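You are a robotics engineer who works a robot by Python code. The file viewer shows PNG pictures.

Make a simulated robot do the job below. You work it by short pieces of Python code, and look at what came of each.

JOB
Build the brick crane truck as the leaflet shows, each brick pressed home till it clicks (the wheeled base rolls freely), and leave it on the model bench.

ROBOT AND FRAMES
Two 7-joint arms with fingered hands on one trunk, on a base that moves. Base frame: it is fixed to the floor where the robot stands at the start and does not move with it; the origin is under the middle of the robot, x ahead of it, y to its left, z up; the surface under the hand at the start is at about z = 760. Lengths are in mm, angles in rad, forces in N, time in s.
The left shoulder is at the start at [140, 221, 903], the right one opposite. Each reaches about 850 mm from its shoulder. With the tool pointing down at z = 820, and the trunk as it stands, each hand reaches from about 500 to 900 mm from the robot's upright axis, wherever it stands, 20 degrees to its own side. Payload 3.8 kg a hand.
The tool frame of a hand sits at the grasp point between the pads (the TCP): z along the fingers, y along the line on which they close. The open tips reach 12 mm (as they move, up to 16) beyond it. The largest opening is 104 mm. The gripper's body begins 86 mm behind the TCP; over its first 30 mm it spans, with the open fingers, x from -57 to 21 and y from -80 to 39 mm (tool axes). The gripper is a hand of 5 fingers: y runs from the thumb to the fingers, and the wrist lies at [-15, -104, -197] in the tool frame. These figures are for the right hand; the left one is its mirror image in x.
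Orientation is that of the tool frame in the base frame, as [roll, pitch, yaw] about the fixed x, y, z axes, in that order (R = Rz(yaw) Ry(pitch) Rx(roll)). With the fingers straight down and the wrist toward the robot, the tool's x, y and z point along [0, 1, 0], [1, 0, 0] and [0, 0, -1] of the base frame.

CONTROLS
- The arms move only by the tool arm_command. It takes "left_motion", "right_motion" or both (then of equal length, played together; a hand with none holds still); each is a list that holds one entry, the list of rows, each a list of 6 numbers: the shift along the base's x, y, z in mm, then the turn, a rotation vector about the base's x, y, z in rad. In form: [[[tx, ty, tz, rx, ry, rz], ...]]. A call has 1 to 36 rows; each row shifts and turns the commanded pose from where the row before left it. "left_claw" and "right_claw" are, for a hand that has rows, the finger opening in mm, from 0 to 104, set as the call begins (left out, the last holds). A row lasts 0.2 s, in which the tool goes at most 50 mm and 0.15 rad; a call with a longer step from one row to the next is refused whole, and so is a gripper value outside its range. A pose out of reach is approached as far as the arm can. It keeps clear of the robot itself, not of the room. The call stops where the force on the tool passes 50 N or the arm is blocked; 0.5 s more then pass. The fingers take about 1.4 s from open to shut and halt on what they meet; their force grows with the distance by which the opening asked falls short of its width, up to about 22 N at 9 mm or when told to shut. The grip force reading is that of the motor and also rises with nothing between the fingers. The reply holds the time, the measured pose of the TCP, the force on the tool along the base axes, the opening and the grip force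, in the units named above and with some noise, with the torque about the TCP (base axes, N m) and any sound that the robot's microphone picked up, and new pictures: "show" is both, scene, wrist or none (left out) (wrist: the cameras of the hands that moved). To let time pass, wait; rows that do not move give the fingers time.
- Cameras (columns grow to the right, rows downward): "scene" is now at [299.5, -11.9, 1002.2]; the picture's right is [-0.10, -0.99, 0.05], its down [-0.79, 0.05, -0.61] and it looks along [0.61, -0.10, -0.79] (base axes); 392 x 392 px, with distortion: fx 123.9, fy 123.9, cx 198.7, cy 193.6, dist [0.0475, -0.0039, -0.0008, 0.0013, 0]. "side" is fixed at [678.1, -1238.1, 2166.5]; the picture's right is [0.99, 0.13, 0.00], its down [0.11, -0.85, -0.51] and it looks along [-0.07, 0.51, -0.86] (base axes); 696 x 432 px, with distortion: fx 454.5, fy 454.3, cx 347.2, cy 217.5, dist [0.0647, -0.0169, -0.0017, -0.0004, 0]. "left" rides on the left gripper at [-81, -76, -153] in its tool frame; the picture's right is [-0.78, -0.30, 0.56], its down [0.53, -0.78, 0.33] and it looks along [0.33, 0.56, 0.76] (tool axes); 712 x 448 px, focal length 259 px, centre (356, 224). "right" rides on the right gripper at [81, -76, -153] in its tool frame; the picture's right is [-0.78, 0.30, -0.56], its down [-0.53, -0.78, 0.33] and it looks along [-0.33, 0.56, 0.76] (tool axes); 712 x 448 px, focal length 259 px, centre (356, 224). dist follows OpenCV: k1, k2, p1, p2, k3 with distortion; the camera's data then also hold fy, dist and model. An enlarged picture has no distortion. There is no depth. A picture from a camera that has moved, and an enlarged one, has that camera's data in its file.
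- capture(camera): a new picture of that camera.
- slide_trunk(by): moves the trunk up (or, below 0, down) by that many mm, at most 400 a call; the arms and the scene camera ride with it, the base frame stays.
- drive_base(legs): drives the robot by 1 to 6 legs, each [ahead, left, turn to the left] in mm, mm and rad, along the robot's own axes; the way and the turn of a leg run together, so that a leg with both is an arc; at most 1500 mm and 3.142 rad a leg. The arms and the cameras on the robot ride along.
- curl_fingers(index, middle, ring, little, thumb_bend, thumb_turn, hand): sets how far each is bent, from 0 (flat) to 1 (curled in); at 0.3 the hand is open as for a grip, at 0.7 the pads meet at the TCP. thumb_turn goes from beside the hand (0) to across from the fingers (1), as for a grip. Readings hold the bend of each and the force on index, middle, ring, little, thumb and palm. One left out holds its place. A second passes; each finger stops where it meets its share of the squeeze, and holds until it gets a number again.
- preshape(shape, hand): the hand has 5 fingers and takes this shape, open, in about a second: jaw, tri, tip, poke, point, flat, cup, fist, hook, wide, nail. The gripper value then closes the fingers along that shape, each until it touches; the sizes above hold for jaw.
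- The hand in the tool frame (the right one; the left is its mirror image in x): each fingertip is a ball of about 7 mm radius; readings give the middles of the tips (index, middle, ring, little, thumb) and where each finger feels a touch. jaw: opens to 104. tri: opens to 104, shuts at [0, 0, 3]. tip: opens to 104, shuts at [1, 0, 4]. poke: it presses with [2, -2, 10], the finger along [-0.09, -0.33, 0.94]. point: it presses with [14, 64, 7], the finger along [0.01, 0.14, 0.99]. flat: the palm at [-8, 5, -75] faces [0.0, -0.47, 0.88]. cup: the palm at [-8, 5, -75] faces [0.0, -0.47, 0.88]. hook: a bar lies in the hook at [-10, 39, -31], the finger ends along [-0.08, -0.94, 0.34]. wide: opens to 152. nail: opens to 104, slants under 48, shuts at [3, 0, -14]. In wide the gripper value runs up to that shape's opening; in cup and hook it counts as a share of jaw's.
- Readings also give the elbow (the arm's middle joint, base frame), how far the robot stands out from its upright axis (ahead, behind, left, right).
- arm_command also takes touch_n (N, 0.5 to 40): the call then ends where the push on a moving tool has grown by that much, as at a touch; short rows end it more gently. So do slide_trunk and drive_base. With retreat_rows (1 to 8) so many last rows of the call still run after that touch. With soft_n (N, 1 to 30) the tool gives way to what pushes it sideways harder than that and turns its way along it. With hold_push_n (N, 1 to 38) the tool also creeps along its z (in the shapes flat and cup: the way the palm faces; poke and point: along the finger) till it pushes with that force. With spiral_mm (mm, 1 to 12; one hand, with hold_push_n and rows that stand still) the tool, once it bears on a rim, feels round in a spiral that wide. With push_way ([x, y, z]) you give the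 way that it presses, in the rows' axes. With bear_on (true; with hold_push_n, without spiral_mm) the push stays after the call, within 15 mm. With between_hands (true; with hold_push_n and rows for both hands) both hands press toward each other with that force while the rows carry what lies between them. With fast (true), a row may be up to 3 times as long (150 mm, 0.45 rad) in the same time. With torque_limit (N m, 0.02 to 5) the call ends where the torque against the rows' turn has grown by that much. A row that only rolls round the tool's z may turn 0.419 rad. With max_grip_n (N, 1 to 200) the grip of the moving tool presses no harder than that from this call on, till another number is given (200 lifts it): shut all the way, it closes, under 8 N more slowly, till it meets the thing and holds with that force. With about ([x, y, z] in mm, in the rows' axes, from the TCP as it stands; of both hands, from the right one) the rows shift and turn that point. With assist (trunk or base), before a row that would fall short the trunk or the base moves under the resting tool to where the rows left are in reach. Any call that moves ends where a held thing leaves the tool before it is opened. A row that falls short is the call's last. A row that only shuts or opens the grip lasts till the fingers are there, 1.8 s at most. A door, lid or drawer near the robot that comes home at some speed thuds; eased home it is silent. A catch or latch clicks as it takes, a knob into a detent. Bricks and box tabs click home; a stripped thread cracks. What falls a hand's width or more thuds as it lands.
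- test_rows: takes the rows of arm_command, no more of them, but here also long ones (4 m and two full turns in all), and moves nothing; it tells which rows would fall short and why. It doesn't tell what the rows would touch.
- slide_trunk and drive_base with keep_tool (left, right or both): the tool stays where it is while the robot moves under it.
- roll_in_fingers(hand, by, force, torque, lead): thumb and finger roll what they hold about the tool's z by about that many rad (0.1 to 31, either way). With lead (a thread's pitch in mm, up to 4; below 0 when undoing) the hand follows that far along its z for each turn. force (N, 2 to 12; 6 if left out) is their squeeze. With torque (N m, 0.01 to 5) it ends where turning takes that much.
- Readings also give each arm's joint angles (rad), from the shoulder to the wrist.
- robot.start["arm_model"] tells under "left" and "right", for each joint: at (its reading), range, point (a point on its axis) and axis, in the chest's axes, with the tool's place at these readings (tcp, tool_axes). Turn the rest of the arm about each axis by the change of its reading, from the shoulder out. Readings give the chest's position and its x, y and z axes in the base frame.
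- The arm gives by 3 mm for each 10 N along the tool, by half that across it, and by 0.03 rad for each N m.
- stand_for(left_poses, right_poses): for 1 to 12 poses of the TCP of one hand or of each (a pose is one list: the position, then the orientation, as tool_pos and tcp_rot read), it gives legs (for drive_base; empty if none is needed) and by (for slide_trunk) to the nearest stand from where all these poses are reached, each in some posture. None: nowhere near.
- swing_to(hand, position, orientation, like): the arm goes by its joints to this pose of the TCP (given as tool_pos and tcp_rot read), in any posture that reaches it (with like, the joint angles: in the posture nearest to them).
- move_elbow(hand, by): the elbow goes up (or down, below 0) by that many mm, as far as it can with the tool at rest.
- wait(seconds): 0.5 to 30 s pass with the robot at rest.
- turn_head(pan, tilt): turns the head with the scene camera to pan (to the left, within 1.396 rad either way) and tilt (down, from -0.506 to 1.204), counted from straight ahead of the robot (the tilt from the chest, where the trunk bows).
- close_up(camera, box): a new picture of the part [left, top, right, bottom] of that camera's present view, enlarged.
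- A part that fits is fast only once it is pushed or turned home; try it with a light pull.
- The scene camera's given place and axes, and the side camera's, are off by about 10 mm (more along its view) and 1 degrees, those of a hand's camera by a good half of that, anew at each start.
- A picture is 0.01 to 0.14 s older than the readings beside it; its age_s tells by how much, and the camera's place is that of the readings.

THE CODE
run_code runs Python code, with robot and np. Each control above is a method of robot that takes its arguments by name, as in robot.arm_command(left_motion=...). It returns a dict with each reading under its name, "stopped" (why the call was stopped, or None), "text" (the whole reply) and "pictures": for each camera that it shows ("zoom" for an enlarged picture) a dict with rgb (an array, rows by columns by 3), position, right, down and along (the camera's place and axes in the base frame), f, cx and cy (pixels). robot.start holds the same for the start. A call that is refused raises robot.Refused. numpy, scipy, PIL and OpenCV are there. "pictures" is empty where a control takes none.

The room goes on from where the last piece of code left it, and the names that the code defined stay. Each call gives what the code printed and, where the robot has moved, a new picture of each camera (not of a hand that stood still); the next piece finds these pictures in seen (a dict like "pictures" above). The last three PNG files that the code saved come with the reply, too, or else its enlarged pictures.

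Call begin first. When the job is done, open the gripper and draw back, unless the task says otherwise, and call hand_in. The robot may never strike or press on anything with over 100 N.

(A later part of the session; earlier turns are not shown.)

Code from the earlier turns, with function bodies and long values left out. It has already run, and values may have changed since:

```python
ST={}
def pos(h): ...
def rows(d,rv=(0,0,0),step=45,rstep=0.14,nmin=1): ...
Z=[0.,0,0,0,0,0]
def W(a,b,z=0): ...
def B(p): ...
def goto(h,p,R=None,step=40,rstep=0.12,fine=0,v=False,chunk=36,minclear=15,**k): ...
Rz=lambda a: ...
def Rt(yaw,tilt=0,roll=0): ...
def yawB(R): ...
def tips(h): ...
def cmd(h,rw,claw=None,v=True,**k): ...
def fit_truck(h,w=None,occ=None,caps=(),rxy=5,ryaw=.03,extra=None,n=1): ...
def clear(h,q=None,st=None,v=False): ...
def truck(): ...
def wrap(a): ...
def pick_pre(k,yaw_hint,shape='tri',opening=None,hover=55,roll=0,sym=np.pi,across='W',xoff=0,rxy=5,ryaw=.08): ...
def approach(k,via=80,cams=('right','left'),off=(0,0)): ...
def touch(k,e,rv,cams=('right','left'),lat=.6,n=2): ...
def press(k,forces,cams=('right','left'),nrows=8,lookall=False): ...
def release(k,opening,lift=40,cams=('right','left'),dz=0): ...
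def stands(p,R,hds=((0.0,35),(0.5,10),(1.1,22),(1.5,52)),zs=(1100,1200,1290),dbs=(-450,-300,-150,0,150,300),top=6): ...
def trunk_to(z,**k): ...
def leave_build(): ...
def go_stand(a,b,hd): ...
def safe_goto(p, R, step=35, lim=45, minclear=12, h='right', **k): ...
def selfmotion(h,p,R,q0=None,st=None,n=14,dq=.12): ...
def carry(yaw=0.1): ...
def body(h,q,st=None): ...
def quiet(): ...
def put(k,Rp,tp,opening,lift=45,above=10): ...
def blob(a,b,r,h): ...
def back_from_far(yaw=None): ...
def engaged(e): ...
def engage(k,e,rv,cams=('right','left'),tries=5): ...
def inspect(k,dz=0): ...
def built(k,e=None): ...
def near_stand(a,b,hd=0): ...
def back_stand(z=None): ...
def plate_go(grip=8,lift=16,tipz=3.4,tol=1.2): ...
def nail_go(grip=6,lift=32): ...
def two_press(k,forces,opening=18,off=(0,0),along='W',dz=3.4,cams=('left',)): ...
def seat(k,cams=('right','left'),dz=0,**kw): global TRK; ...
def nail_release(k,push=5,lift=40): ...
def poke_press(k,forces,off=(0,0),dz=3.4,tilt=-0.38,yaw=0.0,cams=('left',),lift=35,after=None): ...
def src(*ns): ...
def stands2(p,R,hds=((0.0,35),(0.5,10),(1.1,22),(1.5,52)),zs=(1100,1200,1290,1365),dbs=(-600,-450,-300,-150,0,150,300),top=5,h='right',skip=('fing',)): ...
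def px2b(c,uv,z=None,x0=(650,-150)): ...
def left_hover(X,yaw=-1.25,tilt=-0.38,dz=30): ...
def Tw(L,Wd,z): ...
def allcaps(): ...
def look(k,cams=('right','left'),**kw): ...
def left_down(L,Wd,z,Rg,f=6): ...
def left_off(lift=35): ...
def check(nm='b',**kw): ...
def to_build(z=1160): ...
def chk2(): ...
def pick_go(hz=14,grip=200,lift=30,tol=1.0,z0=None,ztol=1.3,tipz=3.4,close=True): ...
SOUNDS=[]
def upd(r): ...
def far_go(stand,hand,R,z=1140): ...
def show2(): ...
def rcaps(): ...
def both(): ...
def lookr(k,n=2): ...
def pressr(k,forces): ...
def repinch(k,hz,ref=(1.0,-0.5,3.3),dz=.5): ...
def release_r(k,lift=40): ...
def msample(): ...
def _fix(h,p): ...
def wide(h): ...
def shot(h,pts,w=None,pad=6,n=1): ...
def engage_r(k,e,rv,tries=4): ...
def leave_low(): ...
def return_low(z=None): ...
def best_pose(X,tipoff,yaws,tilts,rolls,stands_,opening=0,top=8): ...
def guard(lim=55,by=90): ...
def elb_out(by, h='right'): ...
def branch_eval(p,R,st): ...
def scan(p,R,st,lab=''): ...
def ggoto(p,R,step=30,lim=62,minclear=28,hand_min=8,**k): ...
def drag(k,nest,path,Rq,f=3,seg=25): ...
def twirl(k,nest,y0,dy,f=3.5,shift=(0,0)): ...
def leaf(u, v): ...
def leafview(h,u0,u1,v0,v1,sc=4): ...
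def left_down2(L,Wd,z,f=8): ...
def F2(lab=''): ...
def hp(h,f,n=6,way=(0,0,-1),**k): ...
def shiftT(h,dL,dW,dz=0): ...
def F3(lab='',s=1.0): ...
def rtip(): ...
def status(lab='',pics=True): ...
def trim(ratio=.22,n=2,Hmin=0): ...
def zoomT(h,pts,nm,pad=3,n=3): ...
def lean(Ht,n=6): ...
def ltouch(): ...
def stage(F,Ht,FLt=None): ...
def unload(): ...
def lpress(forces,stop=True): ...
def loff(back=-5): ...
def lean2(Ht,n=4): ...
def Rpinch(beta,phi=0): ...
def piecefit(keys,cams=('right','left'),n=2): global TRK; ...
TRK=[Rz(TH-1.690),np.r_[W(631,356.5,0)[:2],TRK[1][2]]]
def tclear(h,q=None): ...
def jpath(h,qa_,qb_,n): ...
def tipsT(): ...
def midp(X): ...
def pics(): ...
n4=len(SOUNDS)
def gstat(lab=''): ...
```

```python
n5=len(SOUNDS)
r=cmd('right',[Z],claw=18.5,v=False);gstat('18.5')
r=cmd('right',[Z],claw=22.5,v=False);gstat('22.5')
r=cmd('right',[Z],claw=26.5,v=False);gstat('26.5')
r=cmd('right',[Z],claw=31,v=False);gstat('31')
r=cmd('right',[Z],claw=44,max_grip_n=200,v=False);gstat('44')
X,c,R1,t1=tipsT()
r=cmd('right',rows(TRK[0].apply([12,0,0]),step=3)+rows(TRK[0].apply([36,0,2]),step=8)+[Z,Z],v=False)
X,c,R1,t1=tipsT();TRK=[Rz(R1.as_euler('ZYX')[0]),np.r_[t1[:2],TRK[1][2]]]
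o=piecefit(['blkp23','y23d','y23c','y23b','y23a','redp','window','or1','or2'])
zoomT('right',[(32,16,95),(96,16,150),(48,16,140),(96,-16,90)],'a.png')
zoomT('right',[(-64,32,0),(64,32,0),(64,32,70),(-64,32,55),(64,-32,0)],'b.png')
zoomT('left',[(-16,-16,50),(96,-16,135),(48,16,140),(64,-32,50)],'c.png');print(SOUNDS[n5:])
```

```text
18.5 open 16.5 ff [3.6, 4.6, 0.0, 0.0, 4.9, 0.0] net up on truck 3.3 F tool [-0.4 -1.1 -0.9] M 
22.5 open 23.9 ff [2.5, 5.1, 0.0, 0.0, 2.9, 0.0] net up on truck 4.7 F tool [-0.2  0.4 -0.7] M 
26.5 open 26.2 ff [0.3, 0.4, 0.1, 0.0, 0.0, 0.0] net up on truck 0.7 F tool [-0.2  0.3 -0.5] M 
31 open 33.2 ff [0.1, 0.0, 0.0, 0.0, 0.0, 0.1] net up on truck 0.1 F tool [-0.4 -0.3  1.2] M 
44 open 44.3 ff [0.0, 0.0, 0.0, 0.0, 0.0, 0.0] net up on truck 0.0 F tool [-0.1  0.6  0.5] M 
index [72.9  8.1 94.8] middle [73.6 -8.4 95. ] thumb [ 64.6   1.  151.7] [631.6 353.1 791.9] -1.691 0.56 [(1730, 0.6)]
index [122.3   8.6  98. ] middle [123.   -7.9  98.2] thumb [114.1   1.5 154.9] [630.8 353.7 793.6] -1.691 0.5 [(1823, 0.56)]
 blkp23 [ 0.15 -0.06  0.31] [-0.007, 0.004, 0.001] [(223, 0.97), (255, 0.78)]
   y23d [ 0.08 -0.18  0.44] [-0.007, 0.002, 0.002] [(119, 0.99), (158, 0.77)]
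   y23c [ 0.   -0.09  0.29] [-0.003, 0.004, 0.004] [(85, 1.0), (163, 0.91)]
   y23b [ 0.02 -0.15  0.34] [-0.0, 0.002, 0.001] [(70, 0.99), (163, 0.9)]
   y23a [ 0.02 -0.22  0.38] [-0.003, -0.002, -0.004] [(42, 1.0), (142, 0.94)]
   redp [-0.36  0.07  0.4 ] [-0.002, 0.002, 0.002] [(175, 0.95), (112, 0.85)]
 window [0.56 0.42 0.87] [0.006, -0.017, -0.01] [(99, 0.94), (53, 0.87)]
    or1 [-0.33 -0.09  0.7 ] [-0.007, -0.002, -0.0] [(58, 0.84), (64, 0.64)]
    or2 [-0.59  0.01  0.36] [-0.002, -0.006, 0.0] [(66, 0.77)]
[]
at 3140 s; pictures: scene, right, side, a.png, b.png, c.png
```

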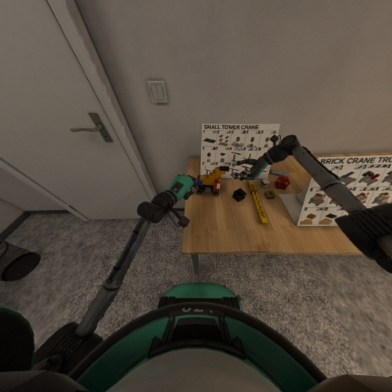

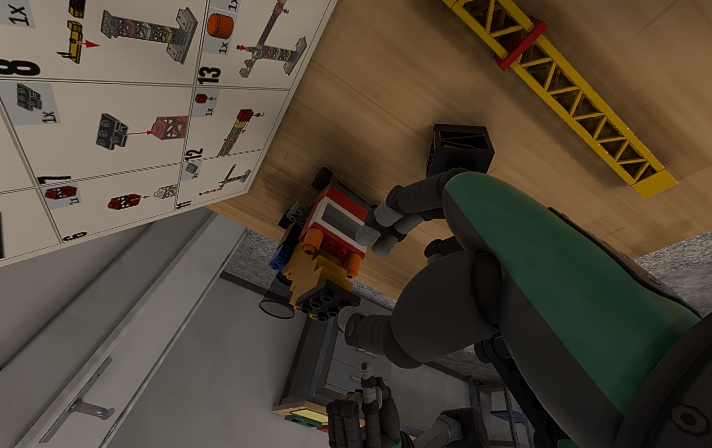

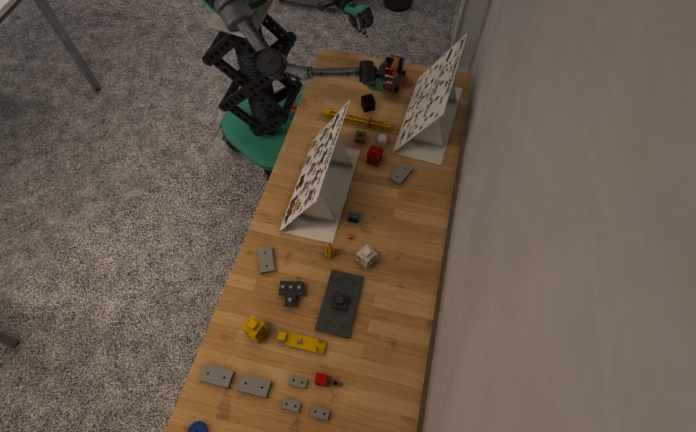

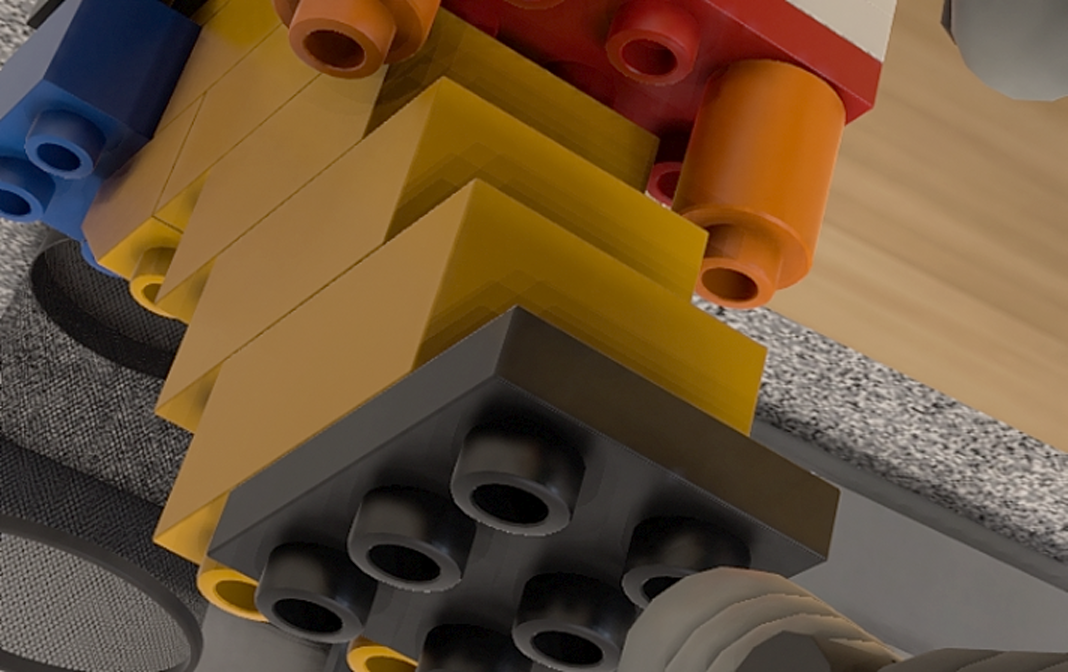

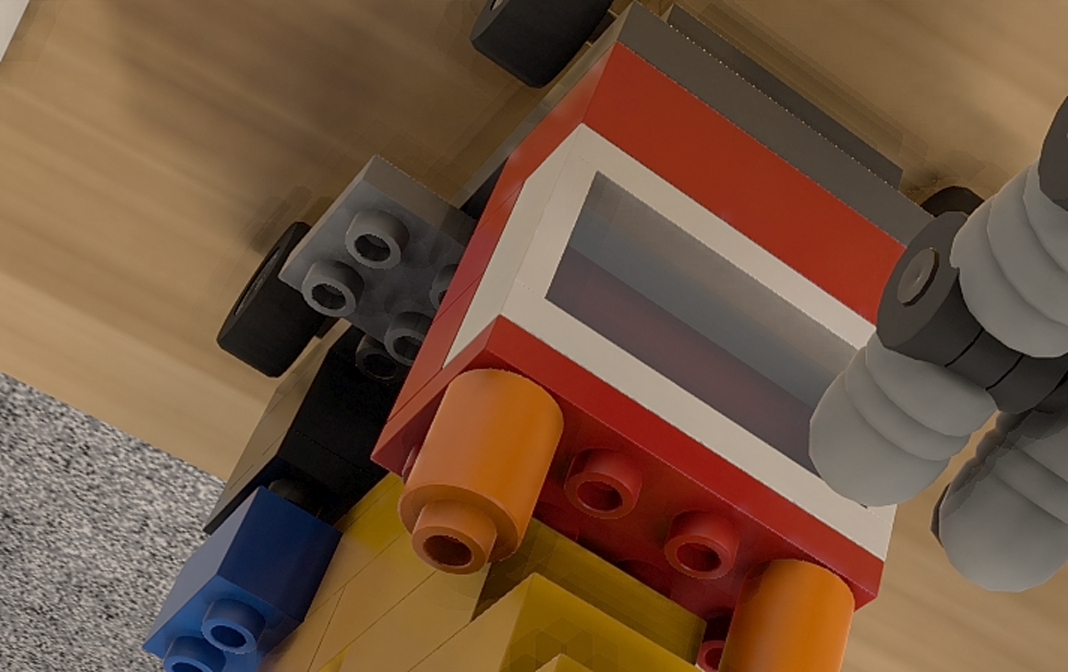

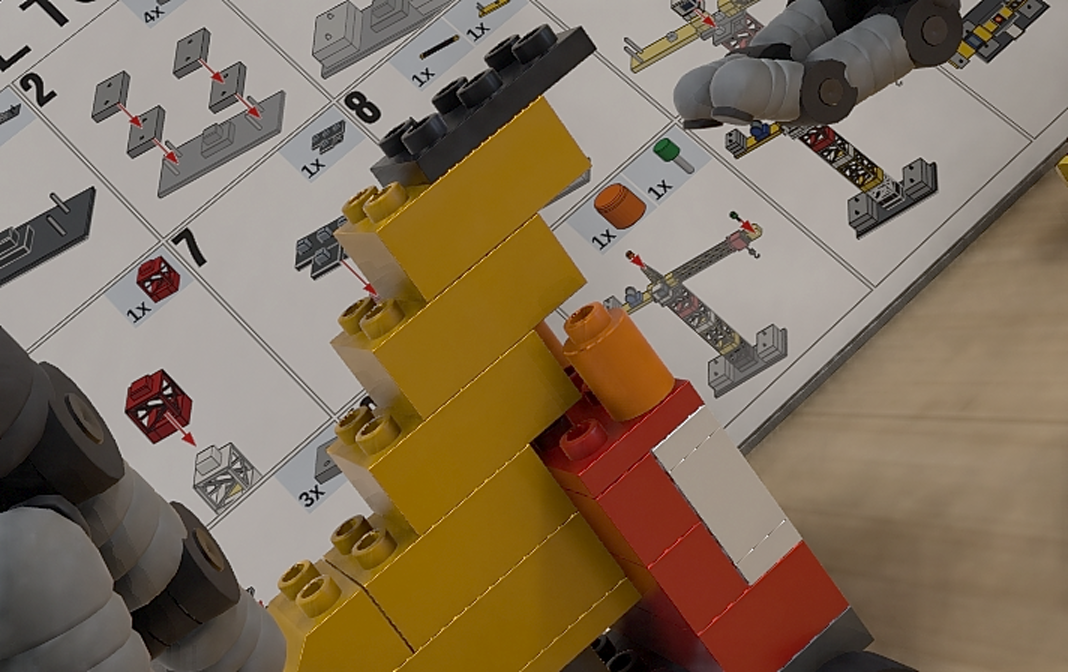

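```python
import functools
if not hasattr(robot,'_wrapped'):
    try:
        for nm in ('capture','close_up'):
            f0=getattr(robot,nm)
            def g(*a,_f=f0,**kw):
                r=_f(*a,**kw)
                for l in r['text'].split('\n'):
                    if 'heard' in l: SOUNDS.append((r.get('clock'),l));print('   ## SOUND(cam)',l)
                return r
            setattr(robot,nm,g)
        robot._wrapped=True
    except Exception as ex: print('no wrap',ex)
n6=len(SOUNDS)
goto('right',pos('right')+TRK[0].apply([6,0,25]),None,step=10)
Rl=Rt(-1.4,-0.55);tipL=np.array(ST['left_fingertips'][0])
goto('left',W(520,440,975),Rt(-0.9,-0.6),step=25,chunk=3)
goto('left',Tw(15,-5,180)-Rl.apply(tipL),Rl,step=25,chunk=3,v=True)
goto('left',Tw(36,-1.5,160)-Rl.apply(tipL),Rl,step=10,v=True);cmd('left',[Z]*2,v=False)
left_down2(37.5,-1.5,138.)
def quickpress(forces,hold=0):
    for f in forces:
        r=hp('left',f,n=4);FL=TRK[0].inv().apply(r['left_wrist_force']);print('  l',f,FL.round(1),r['left_finger forces'][0],r['left_fingertips'][0])
        if r['stopped']: break
        if abs(FL[1])>.12*f+1.2: shiftT('left',0,np.clip(FL[1]/2.5,-1.,1.))
    if hold: upd(robot.wait(seconds=hold))
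    ltouch()
    f=forces[-1]
    while f>4: f*=.55;hp('left',f,n=3)
    hp('left',1.,n=5)
    cmd('left',rows(np.array([0,0,6]),step=2)+rows(np.array([0,0,12])+TRK[0].apply([-6,0,0]),step=6)+[Z],v=False)
def retrk():
    global TRK
    R1,t1,c,sc,info=fit_truck('left',None,None,allcaps(),rxy=10);TRK=[Rz(R1.as_euler('ZYX')[0]),np.r_[t1[:2],TRK[1][2]]];print('truck',B(t1).round(1),round(yawB(R1),3),info)
quickpress((4,7,10));retrk();print(SOUNDS[n6:])
zoomT('right',[(16,16,85),(96,16,150),(48,16,140),(96,-16,90)],'a.png');zoomT('left',[(0,-16,68),(64,-16,128),(16,0,112),(32,-16,68)],'b.png')
```

```text
left at [626.11 338.42 975.4 ] err 2.83 0.0085 clear 155 q [1.093, 0.07, -0.49, 0.941, 1.494, -1.199, -1.107]
left at [625.82 319.02 955.1 ] err 1.09 0.0034 clear 146 q [1.077, 0.026, -0.503, 0.899, 1.475, -1.148, -1.143]
truck by left [630.31 355.73 792.41] 0.67 [(1813, 0.58)] move [  0.15   0.81 -13.18]
left tip off [ 2.51  0.78 -8.38] 0.64 [(1825, 0.6)]
left t 3150.1 B [626.83 319.05 931.8 ] F [1.1, 0.0, 0.4] M [0.02, 0.01, 0.0] open 0.0 ff [1.1, 0.0, 0.0, 0.0, 0.0, 0.0] stop: stopped in row 10 (left hand): the force on the tool changed by as much as was asked; the commanded pose now lies on the row's line, as far along as the tool got
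tip in truck [ 37.5   0.2 136.9] [628.99 353.77 792.63] [(1846, 0.59)]
  l 4 [ 0.4 -0.1  3.8] 3.4 [-2.5, 0.8, 3.2]
  l 7 [-0.1 -0.   6.6] 5.9 [-1.8, -0.1, 2.2]
  l 10 [-0.5 -0.4  8.1] 9.3 [-2.7, 4.4, 3.9]
   left ball [ 38.3  -0.8 135.1] contact [ 41.9   2.9 130.7] [(1886, 0.6)]
truck [630.1 351.6 791.7] -1.685 [(2009, 0.58)]
[]
at 3159 s; pictures: scene, right, left, side, a.png, b.png
```

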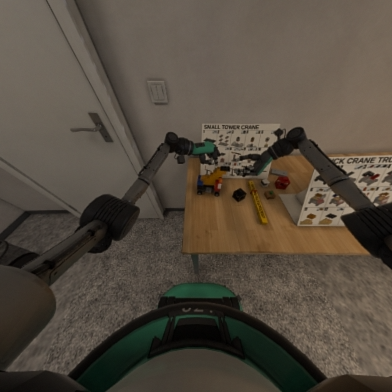

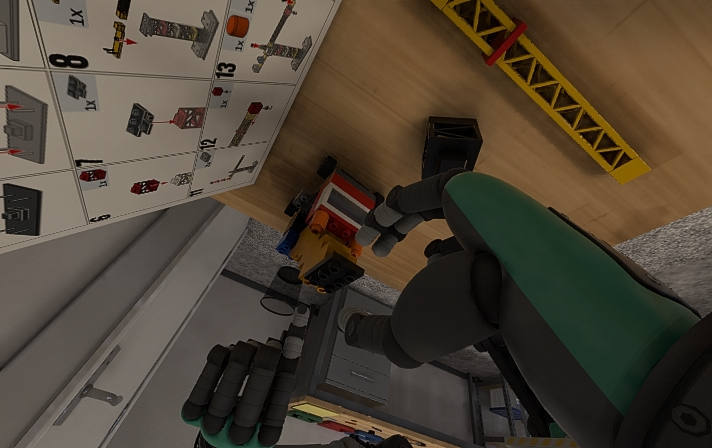

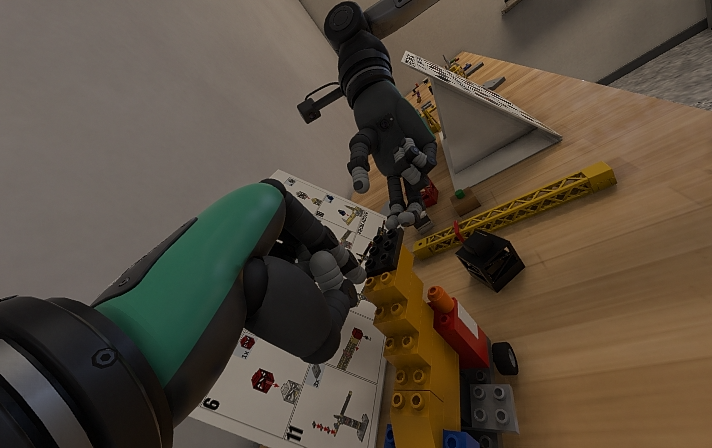

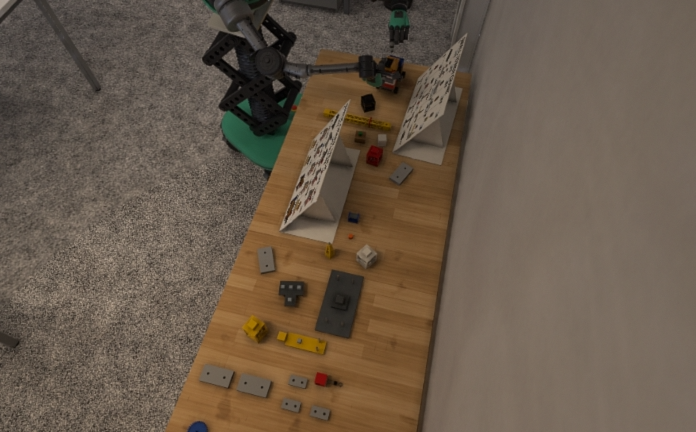

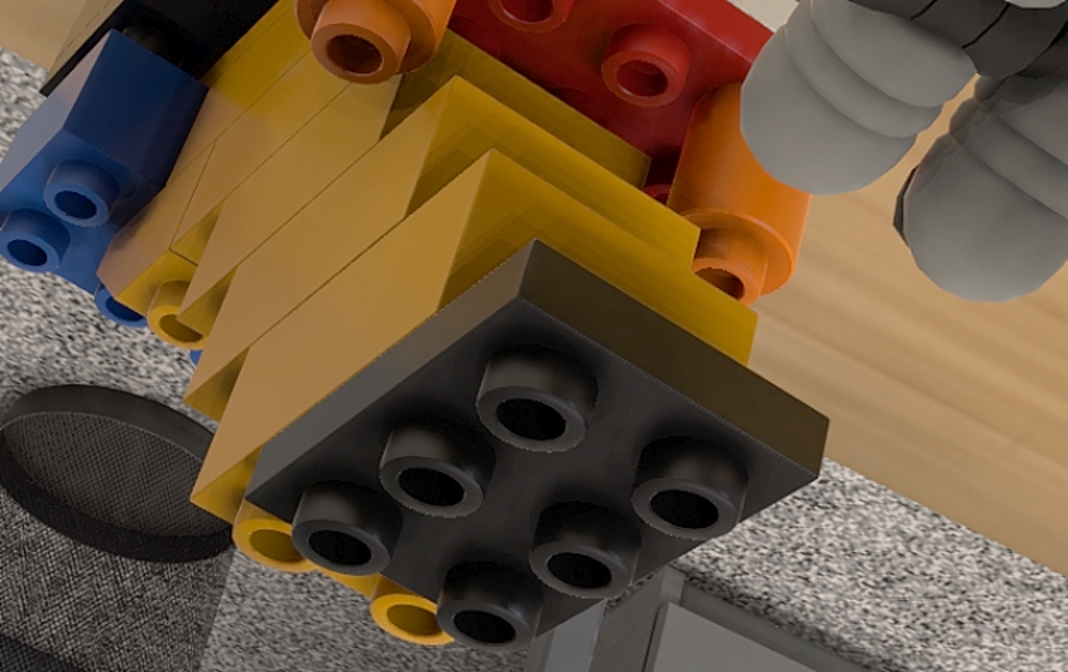

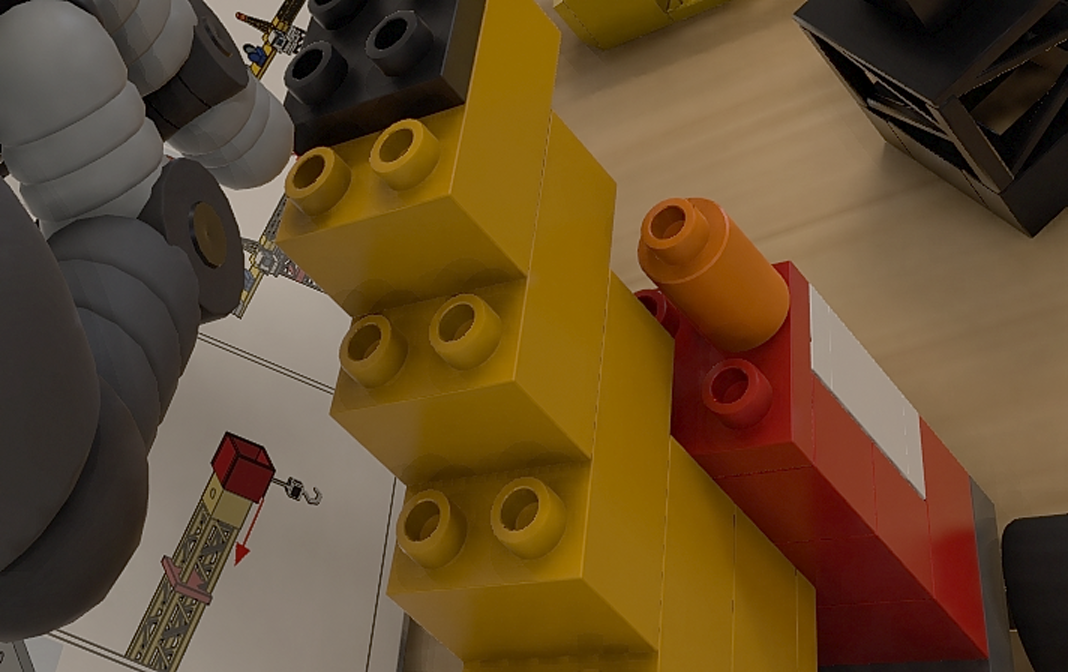

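```python
def stepdown(L,z,forces,hold=0,Wd=-1.5):
    tipL=np.array(ST['left_fingertips'][0]);zt=TRK[0].inv().apply(tips('left')[0]-TRK[1])[2]
    goto('left',Tw(L-2,Wd,max(zt,z+20))-Rl.apply(tipL),Rl,step=10);goto('left',Tw(L-2,Wd,z+18)-Rl.apply(tipL),Rl,step=8);cmd('left',[Z]*2,v=False)
    left_down2(L,Wd,z);quickpress(forces,hold);retrk();print(SOUNDS[n6:])
stepdown(21.5,119.,(4,8,12,15))
if not SOUNDS[n6:] or 'pop' not in SOUNDS[-1][1]:
    stepdown(5.5,99.8,(4,8,13,17),hold=.5)
zoomT('right',[(0,16,65),(96,16,150),(48,16,140),(64,-16,70)],'a.png');zoomT('left',[(0,-16,68),(64,-16,128),(16,0,112),(32,-16,68)],'b.png')
```

```text
truck by left [628.69 349.64 791.83] 0.56 [(2176, 0.56)] move [-2.39 -5.54 -8.99]
left tip off [ -2.37   0.78 -10.39] 0.56 [(2048, 0.56)]
left t 3165.6 B [627.24 331.31 912.5 ] F [0.3, -0.3, 0.8] M [-0.01, 0.0, 0.0] open 0.0 ff [1.2, 0.0, 0.0, 0.0, 0.1, 0.1] stop: stopped in row 10 (left hand): the force on the tool changed by as much as was asked; the commanded pose now lies on the row's line, as far along as the tool got
tip in truck [ 21.   -1.1 118.1] [629.75 348.75 792.46] [(2084, 0.57)]
  l 4 [0.7 0.1 3.5] 2.9 [-1.5, 1.6, 3.3]
  l 8 [-0.1  2.2  7.2] 7.6 [-1.9, -0.9, 3.3]
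  l 12 [ 0.6  0.4 12.2] 12.6 [-1.9, 0.5, 2.9]
  l 15 [-0.1 -2.1 13.7] 13.6 [-2.8, 2.5, 3.6]
   left ball [ 19.6  -1.2 116.3] contact [ 24.5   3.5 113.6] [(2098, 0.56)]
truck [630.9 348.5 792.3] -1.689 [(2198, 0.54)]
[]
truck by left [629.09 348.41 792.94] 0.54 [(2474, 0.53)] move [-2.86 -2.67 -8.98]
left tip off [  0.26   1.2  -10.6 ] 0.46 [(2403, 0.55)]
left t 3186.5 B [630.77 344.48 892.5 ] F [0.9, 0.2, -0.4] M [0.0, 0.0, -0.01] open 0.0 ff [0.1, 0.0, 0.1, 0.0, 0.0, 0.0] stop: stopped in row 12 (left hand): the force on the tool changed by as much as was asked; the commanded pose now lies on the row's line, as far along as the tool got
tip in truck [ 2.9  0.6 98. ] [629.15 345.38 792.23] [(2458, 0.51)]
  l 4 [-0.4  2.1  5.2] 5.0 [-1.7, 0.5, 3.0]
  l 8 [-0.3  1.3  8.7] 8.5 [-3.1, -1.7, 2.4]
   ## SOUND 3192.1 heard: pop
  l 13 [-0.8 -1.3 12. ] 11.8 [-4.2, -8.7, -0.4]
   ## SOUND 3193.9 heard: click
  l 17 [-0.2 -4.5 12.9] 13.1 [-1.6, 1.8, 4.0]
   left ball [-4.8 -2.  93.3] contact [ 2.8 -3.1 90.3] [(2436, 0.5)]
truck [627.9 338.3 792.9] -1.689 [(2543, 0.51)]
[(3192.1, 'heard: pop'), (3193.9, 'heard: click')]
at 3202 s; pictures: scene, left, side, a.png, b.png
```

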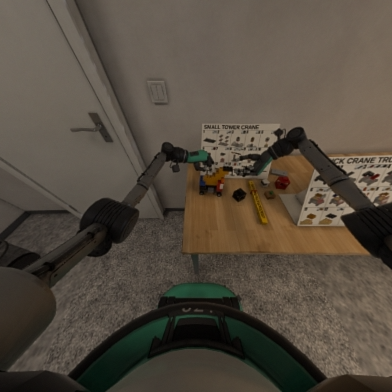

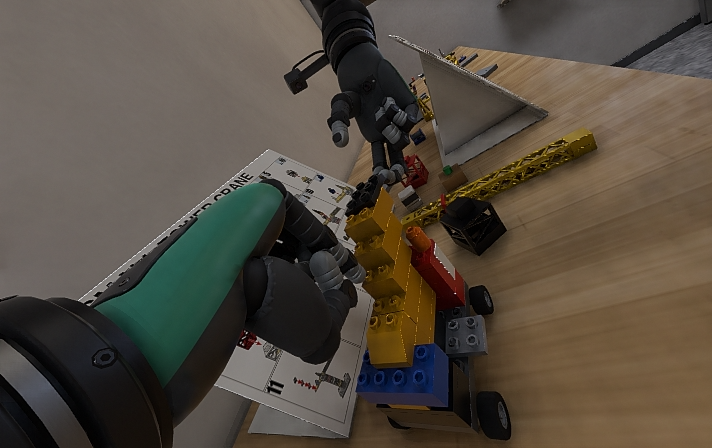

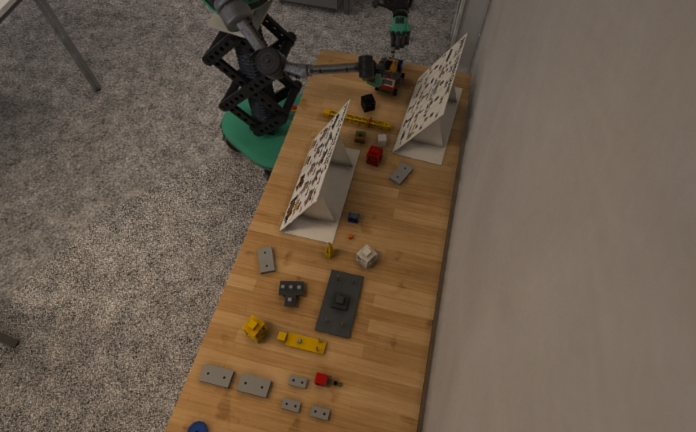

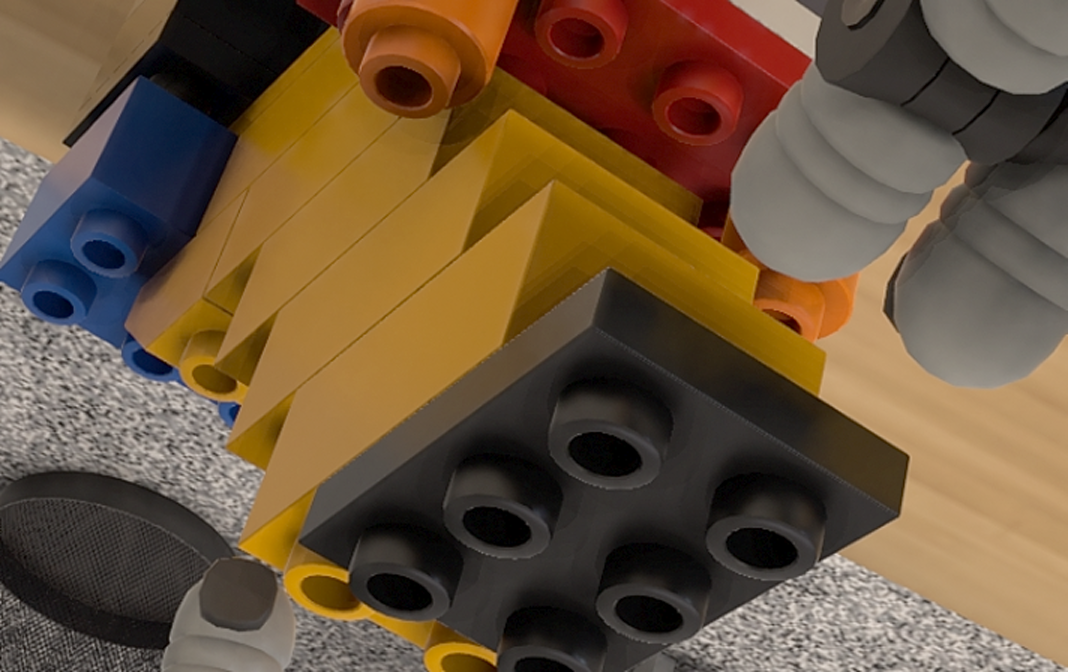

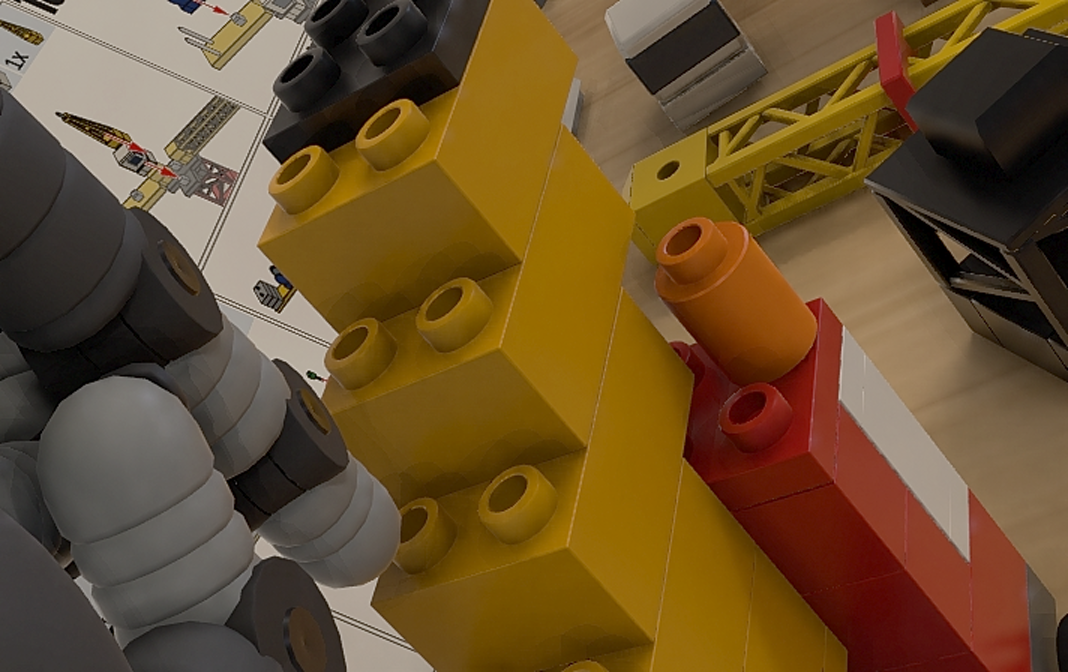

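```python
goto('right',pos('right')+TRK[0].apply([16,0,22]),None,step=10);print(clear('right',v=True))
n7=len(SOUNDS)
Rl=Rt(-1.42,-0.40);tipL=np.array(ST['left_fingertips'][0])
goto('left',Tw(-17,0,122)-Rl.apply(tipL),Rl,step=10,v=True);goto('left',Tw(-17,-.5,100)-Rl.apply(tipL),Rl,step=8);cmd('left',[Z]*2,v=False)
left_down2(-17,-.5,77.)
quickpress((4,8,13,19,25,29),hold=2);retrk();print(SOUNDS[n7:])
o=piecefit(['blkp23','y23d','y23c','y23b','y23a','slope','blue','y24','redp','gray'])
zoomT('left',[(-64,-32,0),(-64,32,0),(-64,32,55),(-32,-32,55),(-32,-32,0)],'a.png');zoomT('left',[(-40,-16,20),(40,-32,64),(-40,-16,70),(32,-32,10)],'b.png')
```

```text
{'upper': 214, 'elbow': 189, 'fore': 63, 'wrist': 53, 'palm': 68, 'cam': 119, 'fing': 94}
left at [631.33 357.16 916.4 ] err 0.38 0.0040 clear 123 q [1.115, 0.044, -0.513, 0.801, 1.393, -1.236, -1.183]
truck by left [628.49 338.9  792.16] 0.57 [(2522, 0.56)] move [  1.25   0.04 -14.29]
left tip off [ 0.13 -0.34 -9.86] 0.54 [(2440, 0.55)]
left t 3209.0 B [632.16 356.96 873.  ] F [-0.6, -0.2, 0.0] M [0.01, -0.01, 0.0] open 0.0 ff [0.8, 0.0, 0.0, 0.1, 0.1, 0.1] stop: stopped in row 9 (left hand): the force on the tool changed by as much as was asked; the commanded pose now lies on the row's line, as far along as the tool got
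tip in truck [-15.9  -1.   78.2] [629.82 339.6  792.87] [(2362, 0.55)]
  l 4 [0.  2.3 3.7] 4.4 [-1.7, 0.5, 2.3]
  l 8 [-0.  -1.5  8.8] 9.5 [-1.6, 3.1, 3.7]
  l 13 [-0.3  0.8 12.7] 12.8 [-1.7, 0.1, 2.7]
  l 19 [-1.  -2.  19.7] 20.3 [-2.1, 0.8, 2.3]
  l 25 [-0.1 -2.7 26.5] 28.5 [-2.2, 2.0, 4.5]
  l 29 [-0.  -1.  28.9] 38.2 [-2.2, 0.9, 2.9]
   left ball [-13.5  -0.2  75.1] contact [-7.9  0.4 69.1] [(2335, 0.55)]
truck [628.  339.7 793.3] -1.688 [(2483, 0.55)]
[]
 blkp23 [0.14 0.01 0.32] [0.006, 0.001, 0.003] [(275, 0.92), (256, 0.79)]
   y23d [ 0.22 -0.15  0.29] [-0.002, -0.001, 0.008] [(126, 0.9), (156, 0.95)]
   y23c [ 0.15 -0.14  0.32] [0.005, 0.001, 0.006] [(80, 0.86), (157, 0.97)]
   y23b [-0.15 -0.08  0.25] [0.012, 0.008, 0.004] [(65, 0.8), (140, 0.9)]
   y23a [-0.17 -0.18  0.12] [0.002, 0.009, -0.004] [(49, 0.96), (109, 0.83)]
  slope [0.15 0.04 0.31] [0.005, -0.002, -0.007] [(69, 0.83), (127, 0.8)]
   blue [0.06 0.17 0.26] [0.005, -0.001, -0.003] [(156, 0.94), (340, 0.87)]
    y24 [-0.19 -0.13  0.12] [0.003, 0.003, -0.003] [(45, 0.8), (66, 0.98)]
   redp [-0.41  0.1   0.41] [-0.005, 0.003, 0.004] [(153, 0.93), (88, 0.95)]
   gray [ 0.23  0.1  -0.04] [0.005, -0.006, 0.001] [(146, 0.93), (193, 0.91)]
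at 3228 s; pictures: scene, right, left, side, a.png, b.png
```

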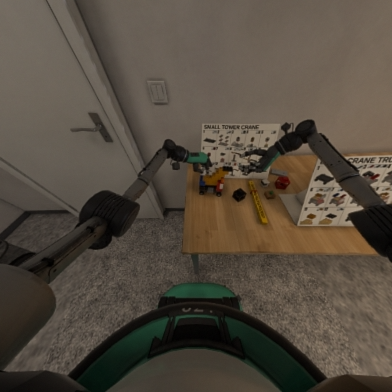

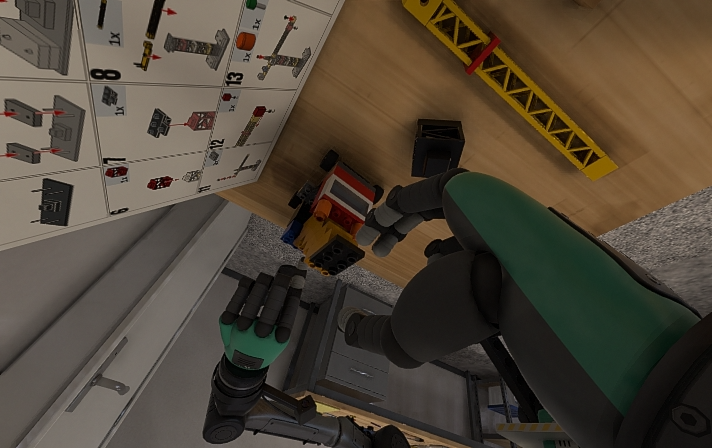

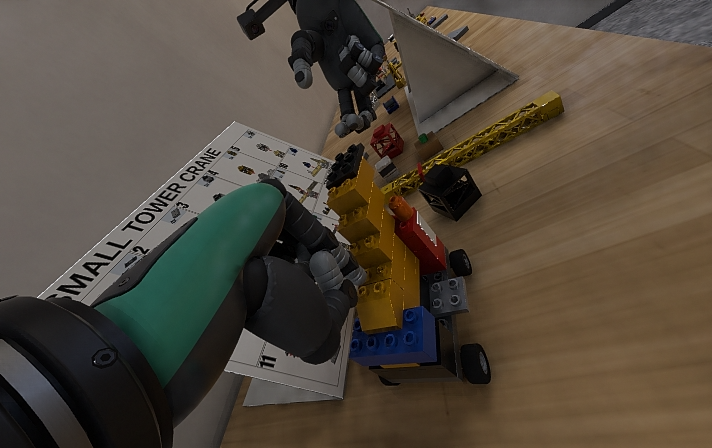

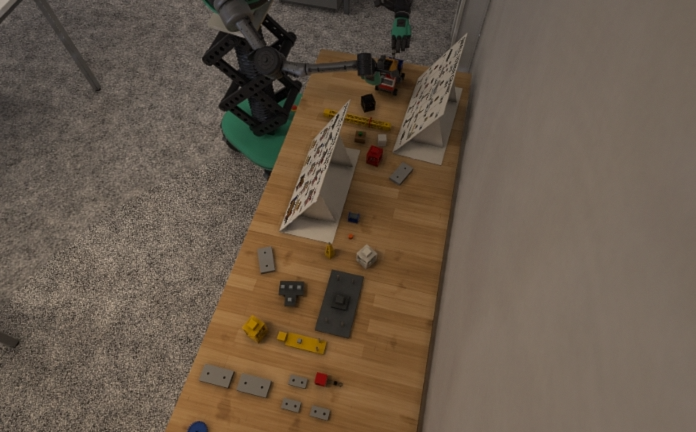

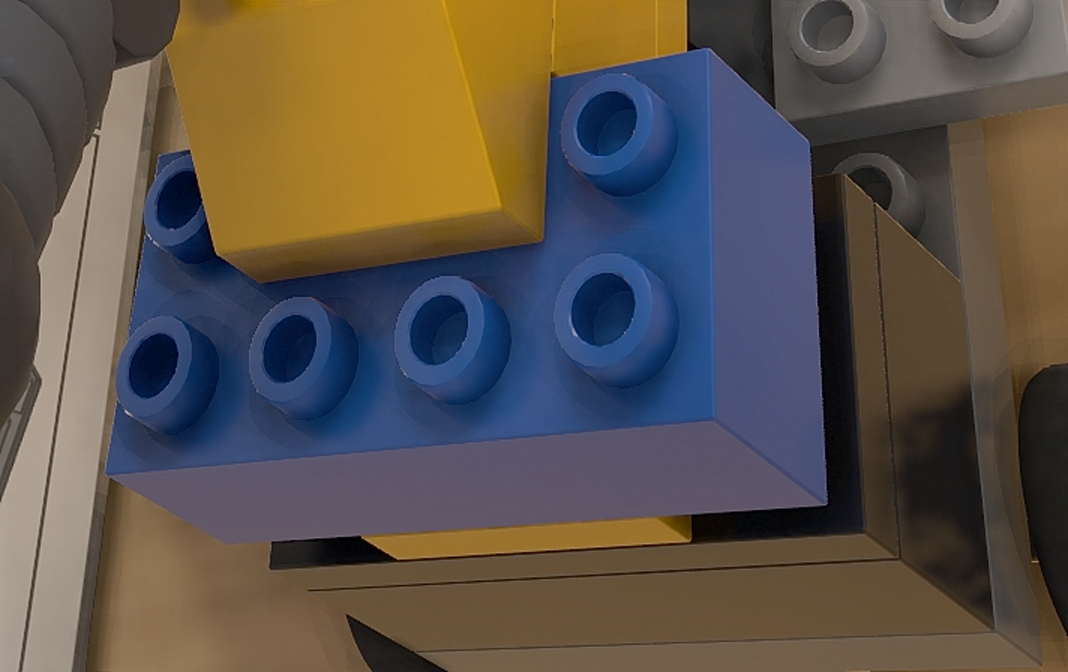

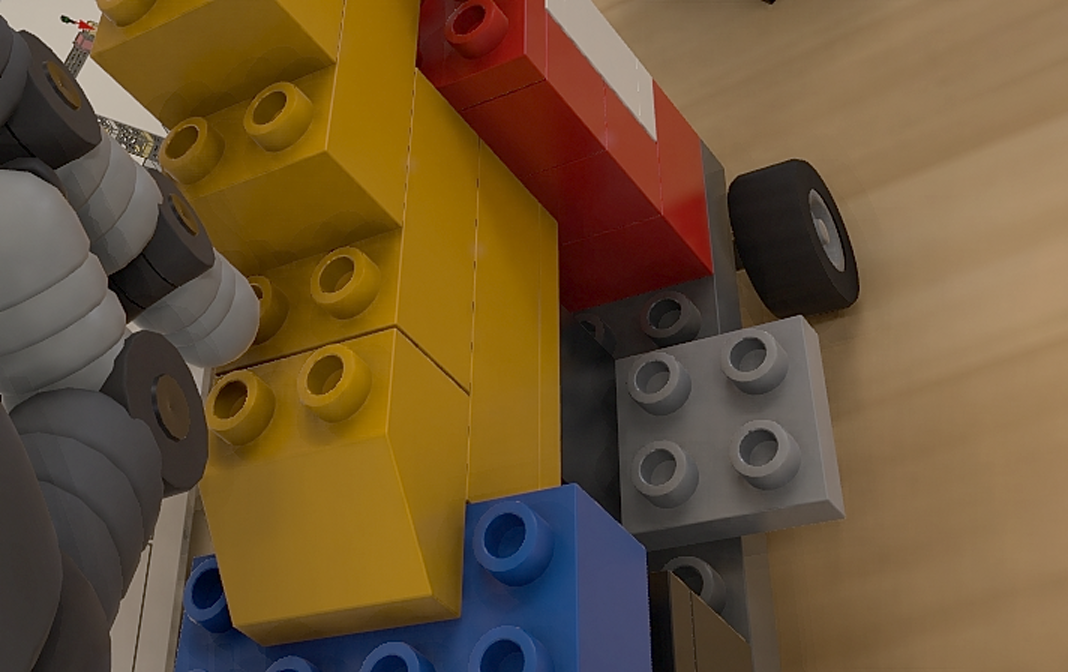

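```python
goto('left',pos('left')+[0,0,25]+W(-10,30,0),None,step=15)
goto('left',W(600,490,900),Rt(-1.3,-.55),step=25,chunk=3)
goto('left',W(600,492,815),Rt(-1.3,-.75),step=25,chunk=3,v=True);cmd('left',[Z]*2,v=False)
zoomT('left',[(-64,-32,0),(-64,32,0),(-64,32,55),(-32,-32,55),(-32,-32,0)],'a.png')
goto('left',W(560,490,860),Rt(-1.0,-.7),step=25,chunk=3)
goto('left',W(520,400,835),Rt(-0.55,-.85),step=25,chunk=3,v=True);cmd('left',[Z]*2,v=False)
print(tclear('left'),clear('left',v=True))
zoomT('left',[(16,-32,0),(64,-32,0),(64,-32,85),(16,-16,85)],'b.png')
zoomT('left',[(-64,-32,0),(20,-32,0),(20,-16,70),(-64,-32,55)],'c.png')
```

```text
left at [599.75 490.69 814.5 ] err 1.43 0.0033 clear 130 q [0.742, 0.206, -0.159, 0.82, 1.689, -1.304, -1.663]
left at [521.13 400.13 834.2 ] err 1.39 0.0050 clear 31 q [-0.021, 0.061, -0.333, 1.827, 0.848, -0.276, -0.838]
64 {'upper': 624, 'elbow': 599, 'fore': 347, 'wrist': 31, 'palm': 235, 'cam': 37, 'fing': 178}
at 3237 s; pictures: scene, left, side, a.png, b.png, c.png
```

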